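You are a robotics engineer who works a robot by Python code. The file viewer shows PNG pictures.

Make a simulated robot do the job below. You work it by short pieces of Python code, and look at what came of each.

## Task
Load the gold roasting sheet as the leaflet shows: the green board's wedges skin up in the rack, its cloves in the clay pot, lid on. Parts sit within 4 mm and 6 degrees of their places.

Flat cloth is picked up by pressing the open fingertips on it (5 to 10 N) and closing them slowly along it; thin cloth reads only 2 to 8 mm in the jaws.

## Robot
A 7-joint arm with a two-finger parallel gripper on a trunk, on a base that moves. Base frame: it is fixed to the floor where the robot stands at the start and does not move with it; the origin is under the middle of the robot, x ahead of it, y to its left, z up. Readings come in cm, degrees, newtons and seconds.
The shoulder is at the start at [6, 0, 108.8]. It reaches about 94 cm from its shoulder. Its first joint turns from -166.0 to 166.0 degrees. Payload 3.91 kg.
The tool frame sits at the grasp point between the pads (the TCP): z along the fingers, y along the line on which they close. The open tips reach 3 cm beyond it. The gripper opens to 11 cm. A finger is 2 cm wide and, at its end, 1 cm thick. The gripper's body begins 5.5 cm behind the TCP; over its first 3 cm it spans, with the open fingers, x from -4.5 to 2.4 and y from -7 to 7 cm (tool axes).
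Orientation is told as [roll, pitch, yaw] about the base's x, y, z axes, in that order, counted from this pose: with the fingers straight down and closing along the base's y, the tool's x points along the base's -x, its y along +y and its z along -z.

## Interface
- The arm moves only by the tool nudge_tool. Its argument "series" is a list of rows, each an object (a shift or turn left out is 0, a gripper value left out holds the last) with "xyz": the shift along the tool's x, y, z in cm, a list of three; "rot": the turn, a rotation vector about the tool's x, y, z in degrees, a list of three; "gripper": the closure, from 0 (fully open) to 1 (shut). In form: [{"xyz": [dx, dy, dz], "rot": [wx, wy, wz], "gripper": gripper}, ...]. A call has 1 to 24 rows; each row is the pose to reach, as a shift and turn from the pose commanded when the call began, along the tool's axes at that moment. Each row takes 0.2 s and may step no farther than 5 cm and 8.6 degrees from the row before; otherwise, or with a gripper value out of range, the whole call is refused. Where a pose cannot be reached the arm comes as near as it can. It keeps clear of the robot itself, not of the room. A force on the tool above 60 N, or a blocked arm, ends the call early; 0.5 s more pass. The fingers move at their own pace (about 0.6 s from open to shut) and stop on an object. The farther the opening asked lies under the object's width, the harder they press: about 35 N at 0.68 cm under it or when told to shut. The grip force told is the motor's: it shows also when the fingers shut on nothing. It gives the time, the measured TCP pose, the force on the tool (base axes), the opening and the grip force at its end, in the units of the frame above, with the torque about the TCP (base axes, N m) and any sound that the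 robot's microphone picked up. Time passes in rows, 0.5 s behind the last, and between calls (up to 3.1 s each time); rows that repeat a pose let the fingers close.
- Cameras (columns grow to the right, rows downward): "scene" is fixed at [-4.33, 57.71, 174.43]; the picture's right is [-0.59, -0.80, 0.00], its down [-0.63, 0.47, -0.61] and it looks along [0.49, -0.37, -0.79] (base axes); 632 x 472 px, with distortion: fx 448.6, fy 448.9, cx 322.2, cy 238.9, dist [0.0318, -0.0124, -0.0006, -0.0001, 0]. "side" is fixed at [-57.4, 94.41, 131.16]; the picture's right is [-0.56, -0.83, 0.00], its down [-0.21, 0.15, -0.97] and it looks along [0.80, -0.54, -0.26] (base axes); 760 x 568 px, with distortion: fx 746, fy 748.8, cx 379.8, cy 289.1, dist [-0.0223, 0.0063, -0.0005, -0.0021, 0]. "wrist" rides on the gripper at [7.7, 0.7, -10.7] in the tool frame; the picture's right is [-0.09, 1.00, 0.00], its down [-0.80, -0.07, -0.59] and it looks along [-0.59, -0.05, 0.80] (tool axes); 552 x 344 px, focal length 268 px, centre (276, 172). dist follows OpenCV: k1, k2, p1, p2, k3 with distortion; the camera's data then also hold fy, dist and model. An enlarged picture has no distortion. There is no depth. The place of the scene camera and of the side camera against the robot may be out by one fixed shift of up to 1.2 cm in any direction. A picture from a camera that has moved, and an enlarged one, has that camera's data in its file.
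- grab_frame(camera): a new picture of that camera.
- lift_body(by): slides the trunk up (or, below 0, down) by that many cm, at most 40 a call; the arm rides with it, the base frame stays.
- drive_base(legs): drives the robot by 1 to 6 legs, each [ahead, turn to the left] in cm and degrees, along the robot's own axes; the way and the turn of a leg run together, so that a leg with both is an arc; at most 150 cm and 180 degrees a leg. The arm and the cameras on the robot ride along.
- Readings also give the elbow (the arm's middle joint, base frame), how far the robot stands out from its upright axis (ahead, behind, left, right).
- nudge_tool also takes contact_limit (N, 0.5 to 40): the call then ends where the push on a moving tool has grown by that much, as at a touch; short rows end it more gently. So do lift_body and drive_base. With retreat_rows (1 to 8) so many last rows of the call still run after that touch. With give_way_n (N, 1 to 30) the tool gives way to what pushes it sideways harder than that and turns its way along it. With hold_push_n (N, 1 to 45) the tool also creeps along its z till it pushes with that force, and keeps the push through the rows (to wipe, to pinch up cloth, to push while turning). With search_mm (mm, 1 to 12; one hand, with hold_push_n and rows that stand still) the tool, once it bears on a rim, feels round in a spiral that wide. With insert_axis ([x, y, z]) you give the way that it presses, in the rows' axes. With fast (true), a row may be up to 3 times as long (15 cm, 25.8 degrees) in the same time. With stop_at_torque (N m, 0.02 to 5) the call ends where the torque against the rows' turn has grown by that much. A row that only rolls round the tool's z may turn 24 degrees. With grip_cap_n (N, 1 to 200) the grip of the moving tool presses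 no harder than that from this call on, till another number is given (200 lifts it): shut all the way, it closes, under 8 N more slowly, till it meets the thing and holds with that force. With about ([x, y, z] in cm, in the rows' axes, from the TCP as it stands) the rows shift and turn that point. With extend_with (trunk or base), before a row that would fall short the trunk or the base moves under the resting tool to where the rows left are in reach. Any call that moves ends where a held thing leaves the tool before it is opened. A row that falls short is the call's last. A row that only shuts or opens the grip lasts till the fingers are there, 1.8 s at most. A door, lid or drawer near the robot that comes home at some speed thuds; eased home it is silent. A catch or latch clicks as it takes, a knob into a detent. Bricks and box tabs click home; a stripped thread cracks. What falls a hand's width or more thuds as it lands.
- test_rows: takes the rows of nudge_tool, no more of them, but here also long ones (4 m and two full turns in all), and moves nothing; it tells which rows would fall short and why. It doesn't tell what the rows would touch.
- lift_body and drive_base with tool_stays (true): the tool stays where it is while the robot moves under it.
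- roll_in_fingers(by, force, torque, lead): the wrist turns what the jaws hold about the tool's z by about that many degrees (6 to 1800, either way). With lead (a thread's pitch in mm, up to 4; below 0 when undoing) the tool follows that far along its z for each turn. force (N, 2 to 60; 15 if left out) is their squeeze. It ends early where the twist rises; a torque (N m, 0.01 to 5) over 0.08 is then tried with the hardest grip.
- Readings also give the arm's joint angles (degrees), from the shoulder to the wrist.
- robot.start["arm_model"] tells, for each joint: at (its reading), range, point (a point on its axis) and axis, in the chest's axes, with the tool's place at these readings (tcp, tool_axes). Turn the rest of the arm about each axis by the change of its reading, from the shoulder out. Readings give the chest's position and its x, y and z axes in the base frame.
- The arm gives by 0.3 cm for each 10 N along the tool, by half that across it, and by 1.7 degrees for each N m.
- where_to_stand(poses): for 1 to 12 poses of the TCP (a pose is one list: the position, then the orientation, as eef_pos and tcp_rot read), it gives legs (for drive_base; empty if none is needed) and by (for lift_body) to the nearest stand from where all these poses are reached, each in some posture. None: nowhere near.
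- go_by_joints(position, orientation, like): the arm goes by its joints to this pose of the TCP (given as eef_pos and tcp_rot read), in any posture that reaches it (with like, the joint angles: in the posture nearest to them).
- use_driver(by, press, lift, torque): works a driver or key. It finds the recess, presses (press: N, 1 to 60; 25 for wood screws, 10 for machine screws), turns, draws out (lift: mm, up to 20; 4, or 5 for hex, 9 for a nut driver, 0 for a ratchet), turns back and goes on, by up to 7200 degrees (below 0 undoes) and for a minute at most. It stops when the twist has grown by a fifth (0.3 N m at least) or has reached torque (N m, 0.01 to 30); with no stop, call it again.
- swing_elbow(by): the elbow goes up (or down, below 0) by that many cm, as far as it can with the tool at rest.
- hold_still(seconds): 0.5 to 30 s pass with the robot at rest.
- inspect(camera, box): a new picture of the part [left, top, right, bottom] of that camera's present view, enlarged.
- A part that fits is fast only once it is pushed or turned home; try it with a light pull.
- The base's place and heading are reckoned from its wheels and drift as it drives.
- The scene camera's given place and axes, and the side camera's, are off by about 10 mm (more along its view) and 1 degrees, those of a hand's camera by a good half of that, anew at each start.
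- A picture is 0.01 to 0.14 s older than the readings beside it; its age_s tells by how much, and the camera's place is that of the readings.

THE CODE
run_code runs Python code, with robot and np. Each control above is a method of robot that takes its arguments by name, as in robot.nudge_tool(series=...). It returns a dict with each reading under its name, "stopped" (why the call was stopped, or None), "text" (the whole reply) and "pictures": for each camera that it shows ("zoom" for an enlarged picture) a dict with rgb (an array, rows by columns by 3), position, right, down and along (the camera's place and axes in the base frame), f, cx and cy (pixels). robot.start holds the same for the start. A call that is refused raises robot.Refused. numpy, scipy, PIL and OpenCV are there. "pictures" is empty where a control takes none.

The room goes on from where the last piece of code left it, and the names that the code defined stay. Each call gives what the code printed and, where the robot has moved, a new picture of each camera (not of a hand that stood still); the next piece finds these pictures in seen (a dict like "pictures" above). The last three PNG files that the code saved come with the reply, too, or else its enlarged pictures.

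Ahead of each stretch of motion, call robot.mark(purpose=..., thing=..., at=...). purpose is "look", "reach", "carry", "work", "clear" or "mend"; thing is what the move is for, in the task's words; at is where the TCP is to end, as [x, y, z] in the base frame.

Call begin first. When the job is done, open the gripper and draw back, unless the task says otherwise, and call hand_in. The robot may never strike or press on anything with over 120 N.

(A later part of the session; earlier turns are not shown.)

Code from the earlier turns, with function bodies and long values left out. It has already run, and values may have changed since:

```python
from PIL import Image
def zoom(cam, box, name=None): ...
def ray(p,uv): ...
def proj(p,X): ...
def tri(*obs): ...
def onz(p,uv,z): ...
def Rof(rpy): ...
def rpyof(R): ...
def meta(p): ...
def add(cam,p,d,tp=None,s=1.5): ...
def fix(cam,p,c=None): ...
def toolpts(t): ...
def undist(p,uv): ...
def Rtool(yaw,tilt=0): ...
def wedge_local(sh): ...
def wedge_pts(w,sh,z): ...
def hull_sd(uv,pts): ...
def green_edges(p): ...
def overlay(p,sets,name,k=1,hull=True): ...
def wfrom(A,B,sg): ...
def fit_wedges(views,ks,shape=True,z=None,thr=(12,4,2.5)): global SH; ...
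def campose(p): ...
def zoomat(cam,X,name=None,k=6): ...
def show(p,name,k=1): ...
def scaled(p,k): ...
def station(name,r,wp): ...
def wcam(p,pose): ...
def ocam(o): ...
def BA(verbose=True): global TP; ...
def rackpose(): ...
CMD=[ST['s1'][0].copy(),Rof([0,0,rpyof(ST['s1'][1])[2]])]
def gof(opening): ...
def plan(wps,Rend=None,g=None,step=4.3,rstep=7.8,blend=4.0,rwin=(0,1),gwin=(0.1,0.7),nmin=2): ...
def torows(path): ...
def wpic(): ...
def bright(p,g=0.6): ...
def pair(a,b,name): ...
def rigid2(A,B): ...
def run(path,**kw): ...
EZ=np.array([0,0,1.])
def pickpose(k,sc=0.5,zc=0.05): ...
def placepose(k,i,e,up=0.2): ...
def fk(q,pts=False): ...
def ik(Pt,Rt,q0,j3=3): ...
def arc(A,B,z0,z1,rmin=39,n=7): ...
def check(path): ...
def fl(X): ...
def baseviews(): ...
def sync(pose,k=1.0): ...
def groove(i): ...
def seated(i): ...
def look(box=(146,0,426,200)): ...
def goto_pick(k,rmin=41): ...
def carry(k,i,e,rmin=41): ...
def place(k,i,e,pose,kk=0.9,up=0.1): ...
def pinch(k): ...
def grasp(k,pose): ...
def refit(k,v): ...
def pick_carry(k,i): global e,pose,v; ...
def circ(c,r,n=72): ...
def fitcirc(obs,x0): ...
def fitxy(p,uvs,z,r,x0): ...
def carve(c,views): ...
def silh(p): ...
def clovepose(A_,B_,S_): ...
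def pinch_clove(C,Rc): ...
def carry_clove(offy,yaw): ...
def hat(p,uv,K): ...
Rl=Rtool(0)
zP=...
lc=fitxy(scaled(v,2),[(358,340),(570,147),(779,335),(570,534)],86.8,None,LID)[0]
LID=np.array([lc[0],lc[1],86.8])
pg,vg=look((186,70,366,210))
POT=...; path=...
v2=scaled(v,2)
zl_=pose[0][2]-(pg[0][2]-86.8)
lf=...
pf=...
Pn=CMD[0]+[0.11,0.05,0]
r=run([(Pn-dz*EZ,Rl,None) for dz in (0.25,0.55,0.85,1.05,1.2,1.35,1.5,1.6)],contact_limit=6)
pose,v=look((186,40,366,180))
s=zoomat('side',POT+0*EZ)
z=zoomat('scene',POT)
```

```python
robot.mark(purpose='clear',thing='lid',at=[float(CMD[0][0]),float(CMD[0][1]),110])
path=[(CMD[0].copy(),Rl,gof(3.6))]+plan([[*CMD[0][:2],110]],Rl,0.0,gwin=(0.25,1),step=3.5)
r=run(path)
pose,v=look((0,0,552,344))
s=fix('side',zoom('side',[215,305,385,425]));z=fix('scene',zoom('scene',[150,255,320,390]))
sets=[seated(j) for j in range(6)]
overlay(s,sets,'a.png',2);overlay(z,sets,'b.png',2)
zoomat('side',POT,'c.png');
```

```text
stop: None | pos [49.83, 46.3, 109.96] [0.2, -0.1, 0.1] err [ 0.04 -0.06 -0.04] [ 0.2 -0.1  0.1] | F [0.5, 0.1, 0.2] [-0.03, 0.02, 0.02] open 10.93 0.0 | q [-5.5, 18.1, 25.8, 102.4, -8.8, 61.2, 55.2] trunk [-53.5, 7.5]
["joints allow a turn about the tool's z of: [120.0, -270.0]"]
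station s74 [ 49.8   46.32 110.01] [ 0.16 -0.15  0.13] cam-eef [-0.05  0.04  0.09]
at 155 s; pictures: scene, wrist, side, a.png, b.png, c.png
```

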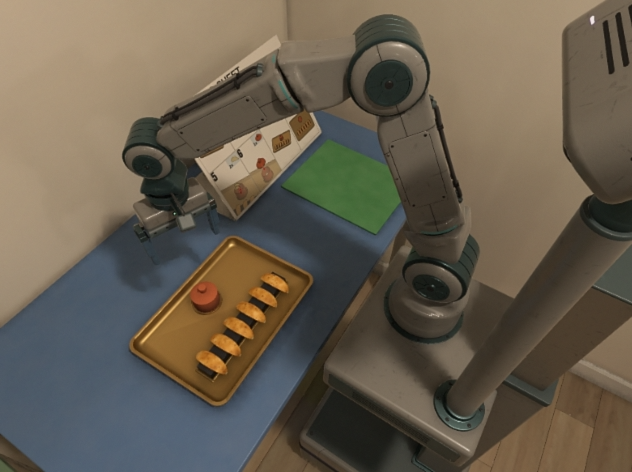

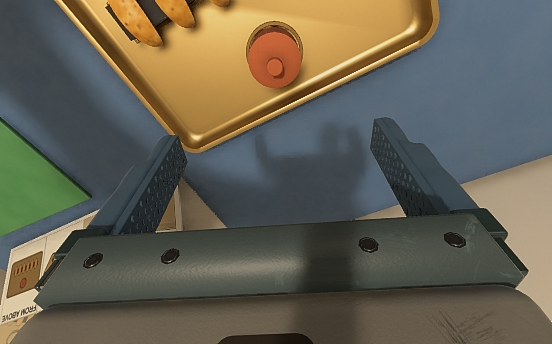

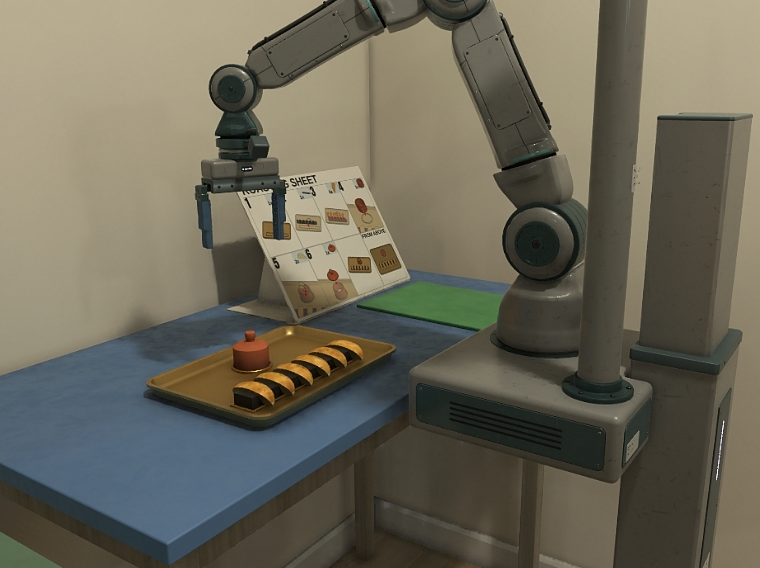

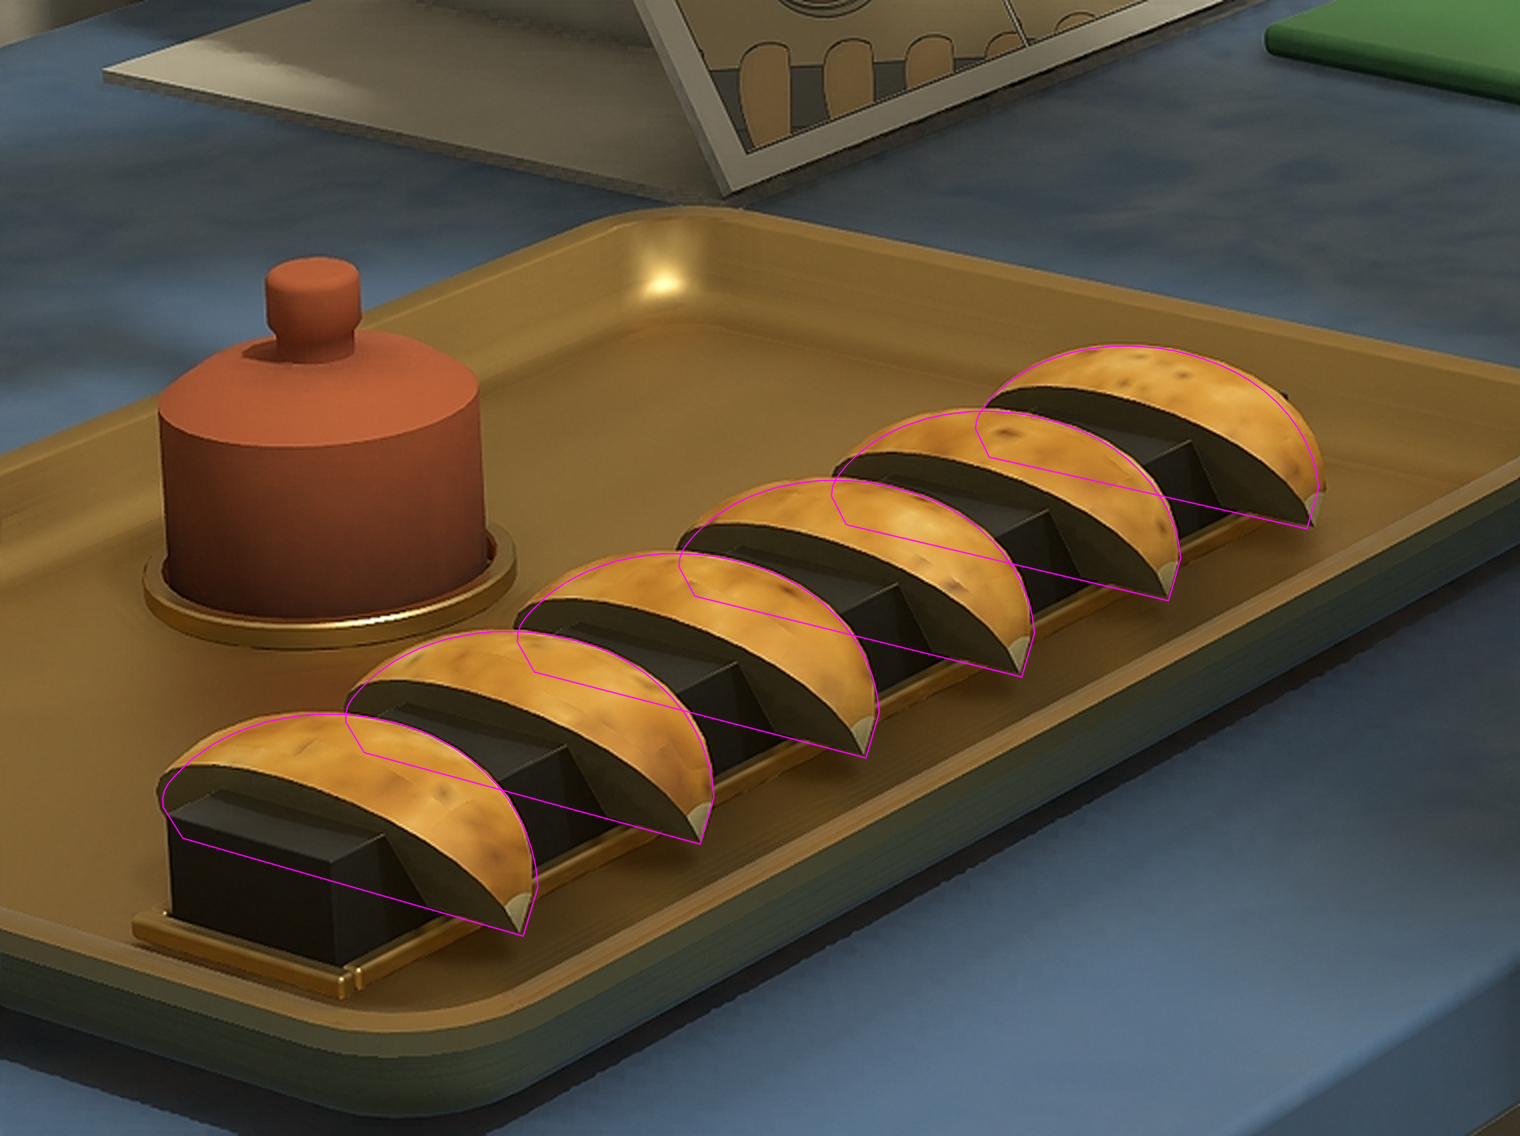

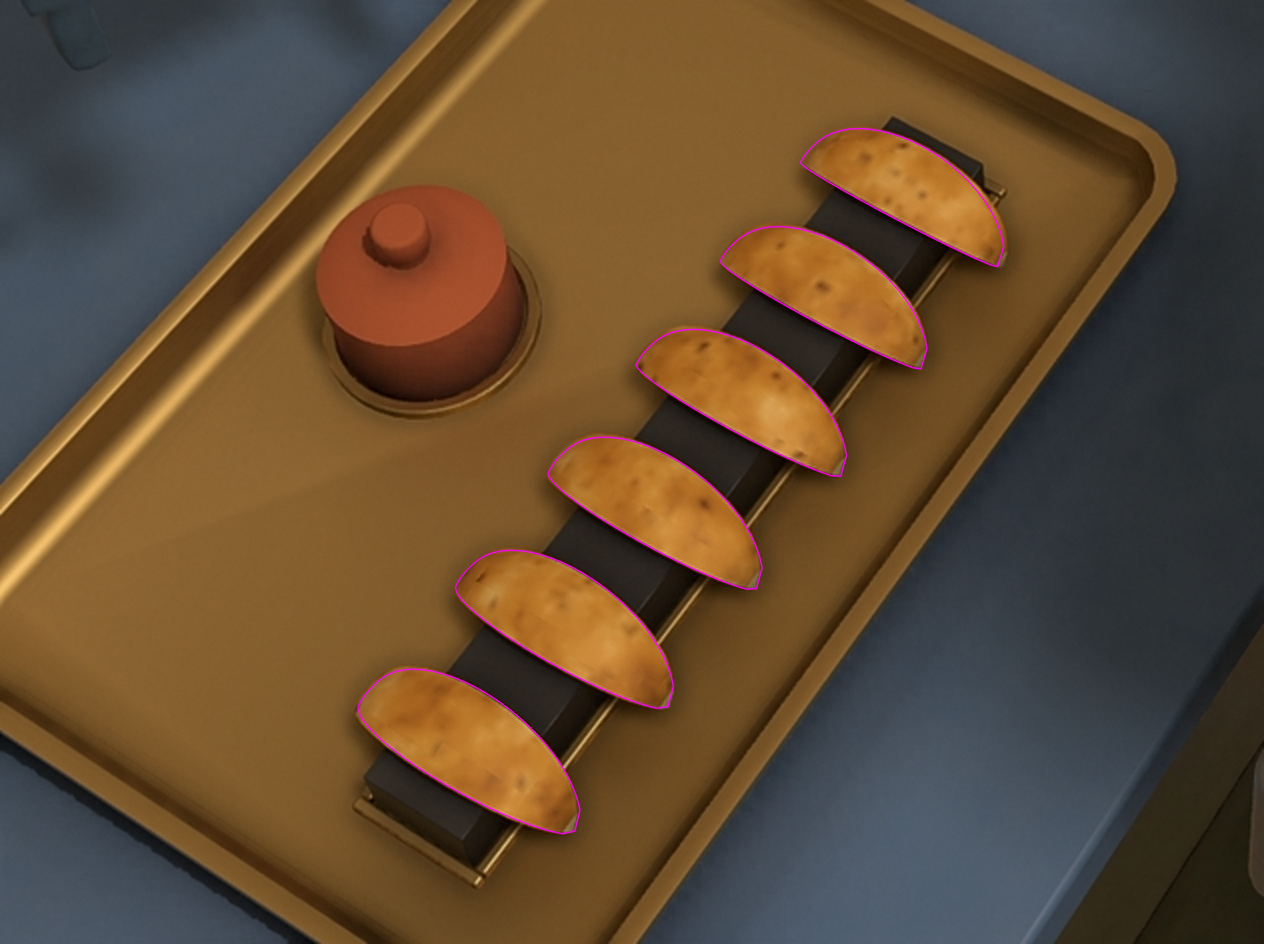

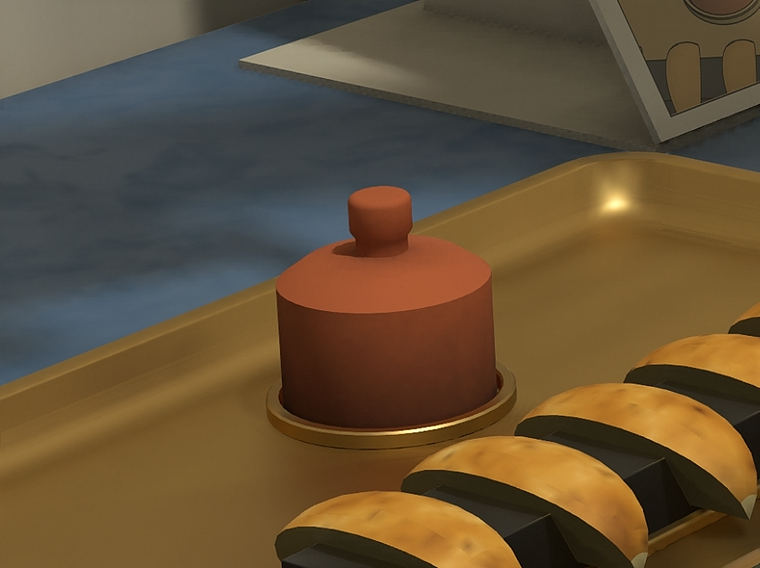

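Request:
hand_in()

```text
Handed in.
```

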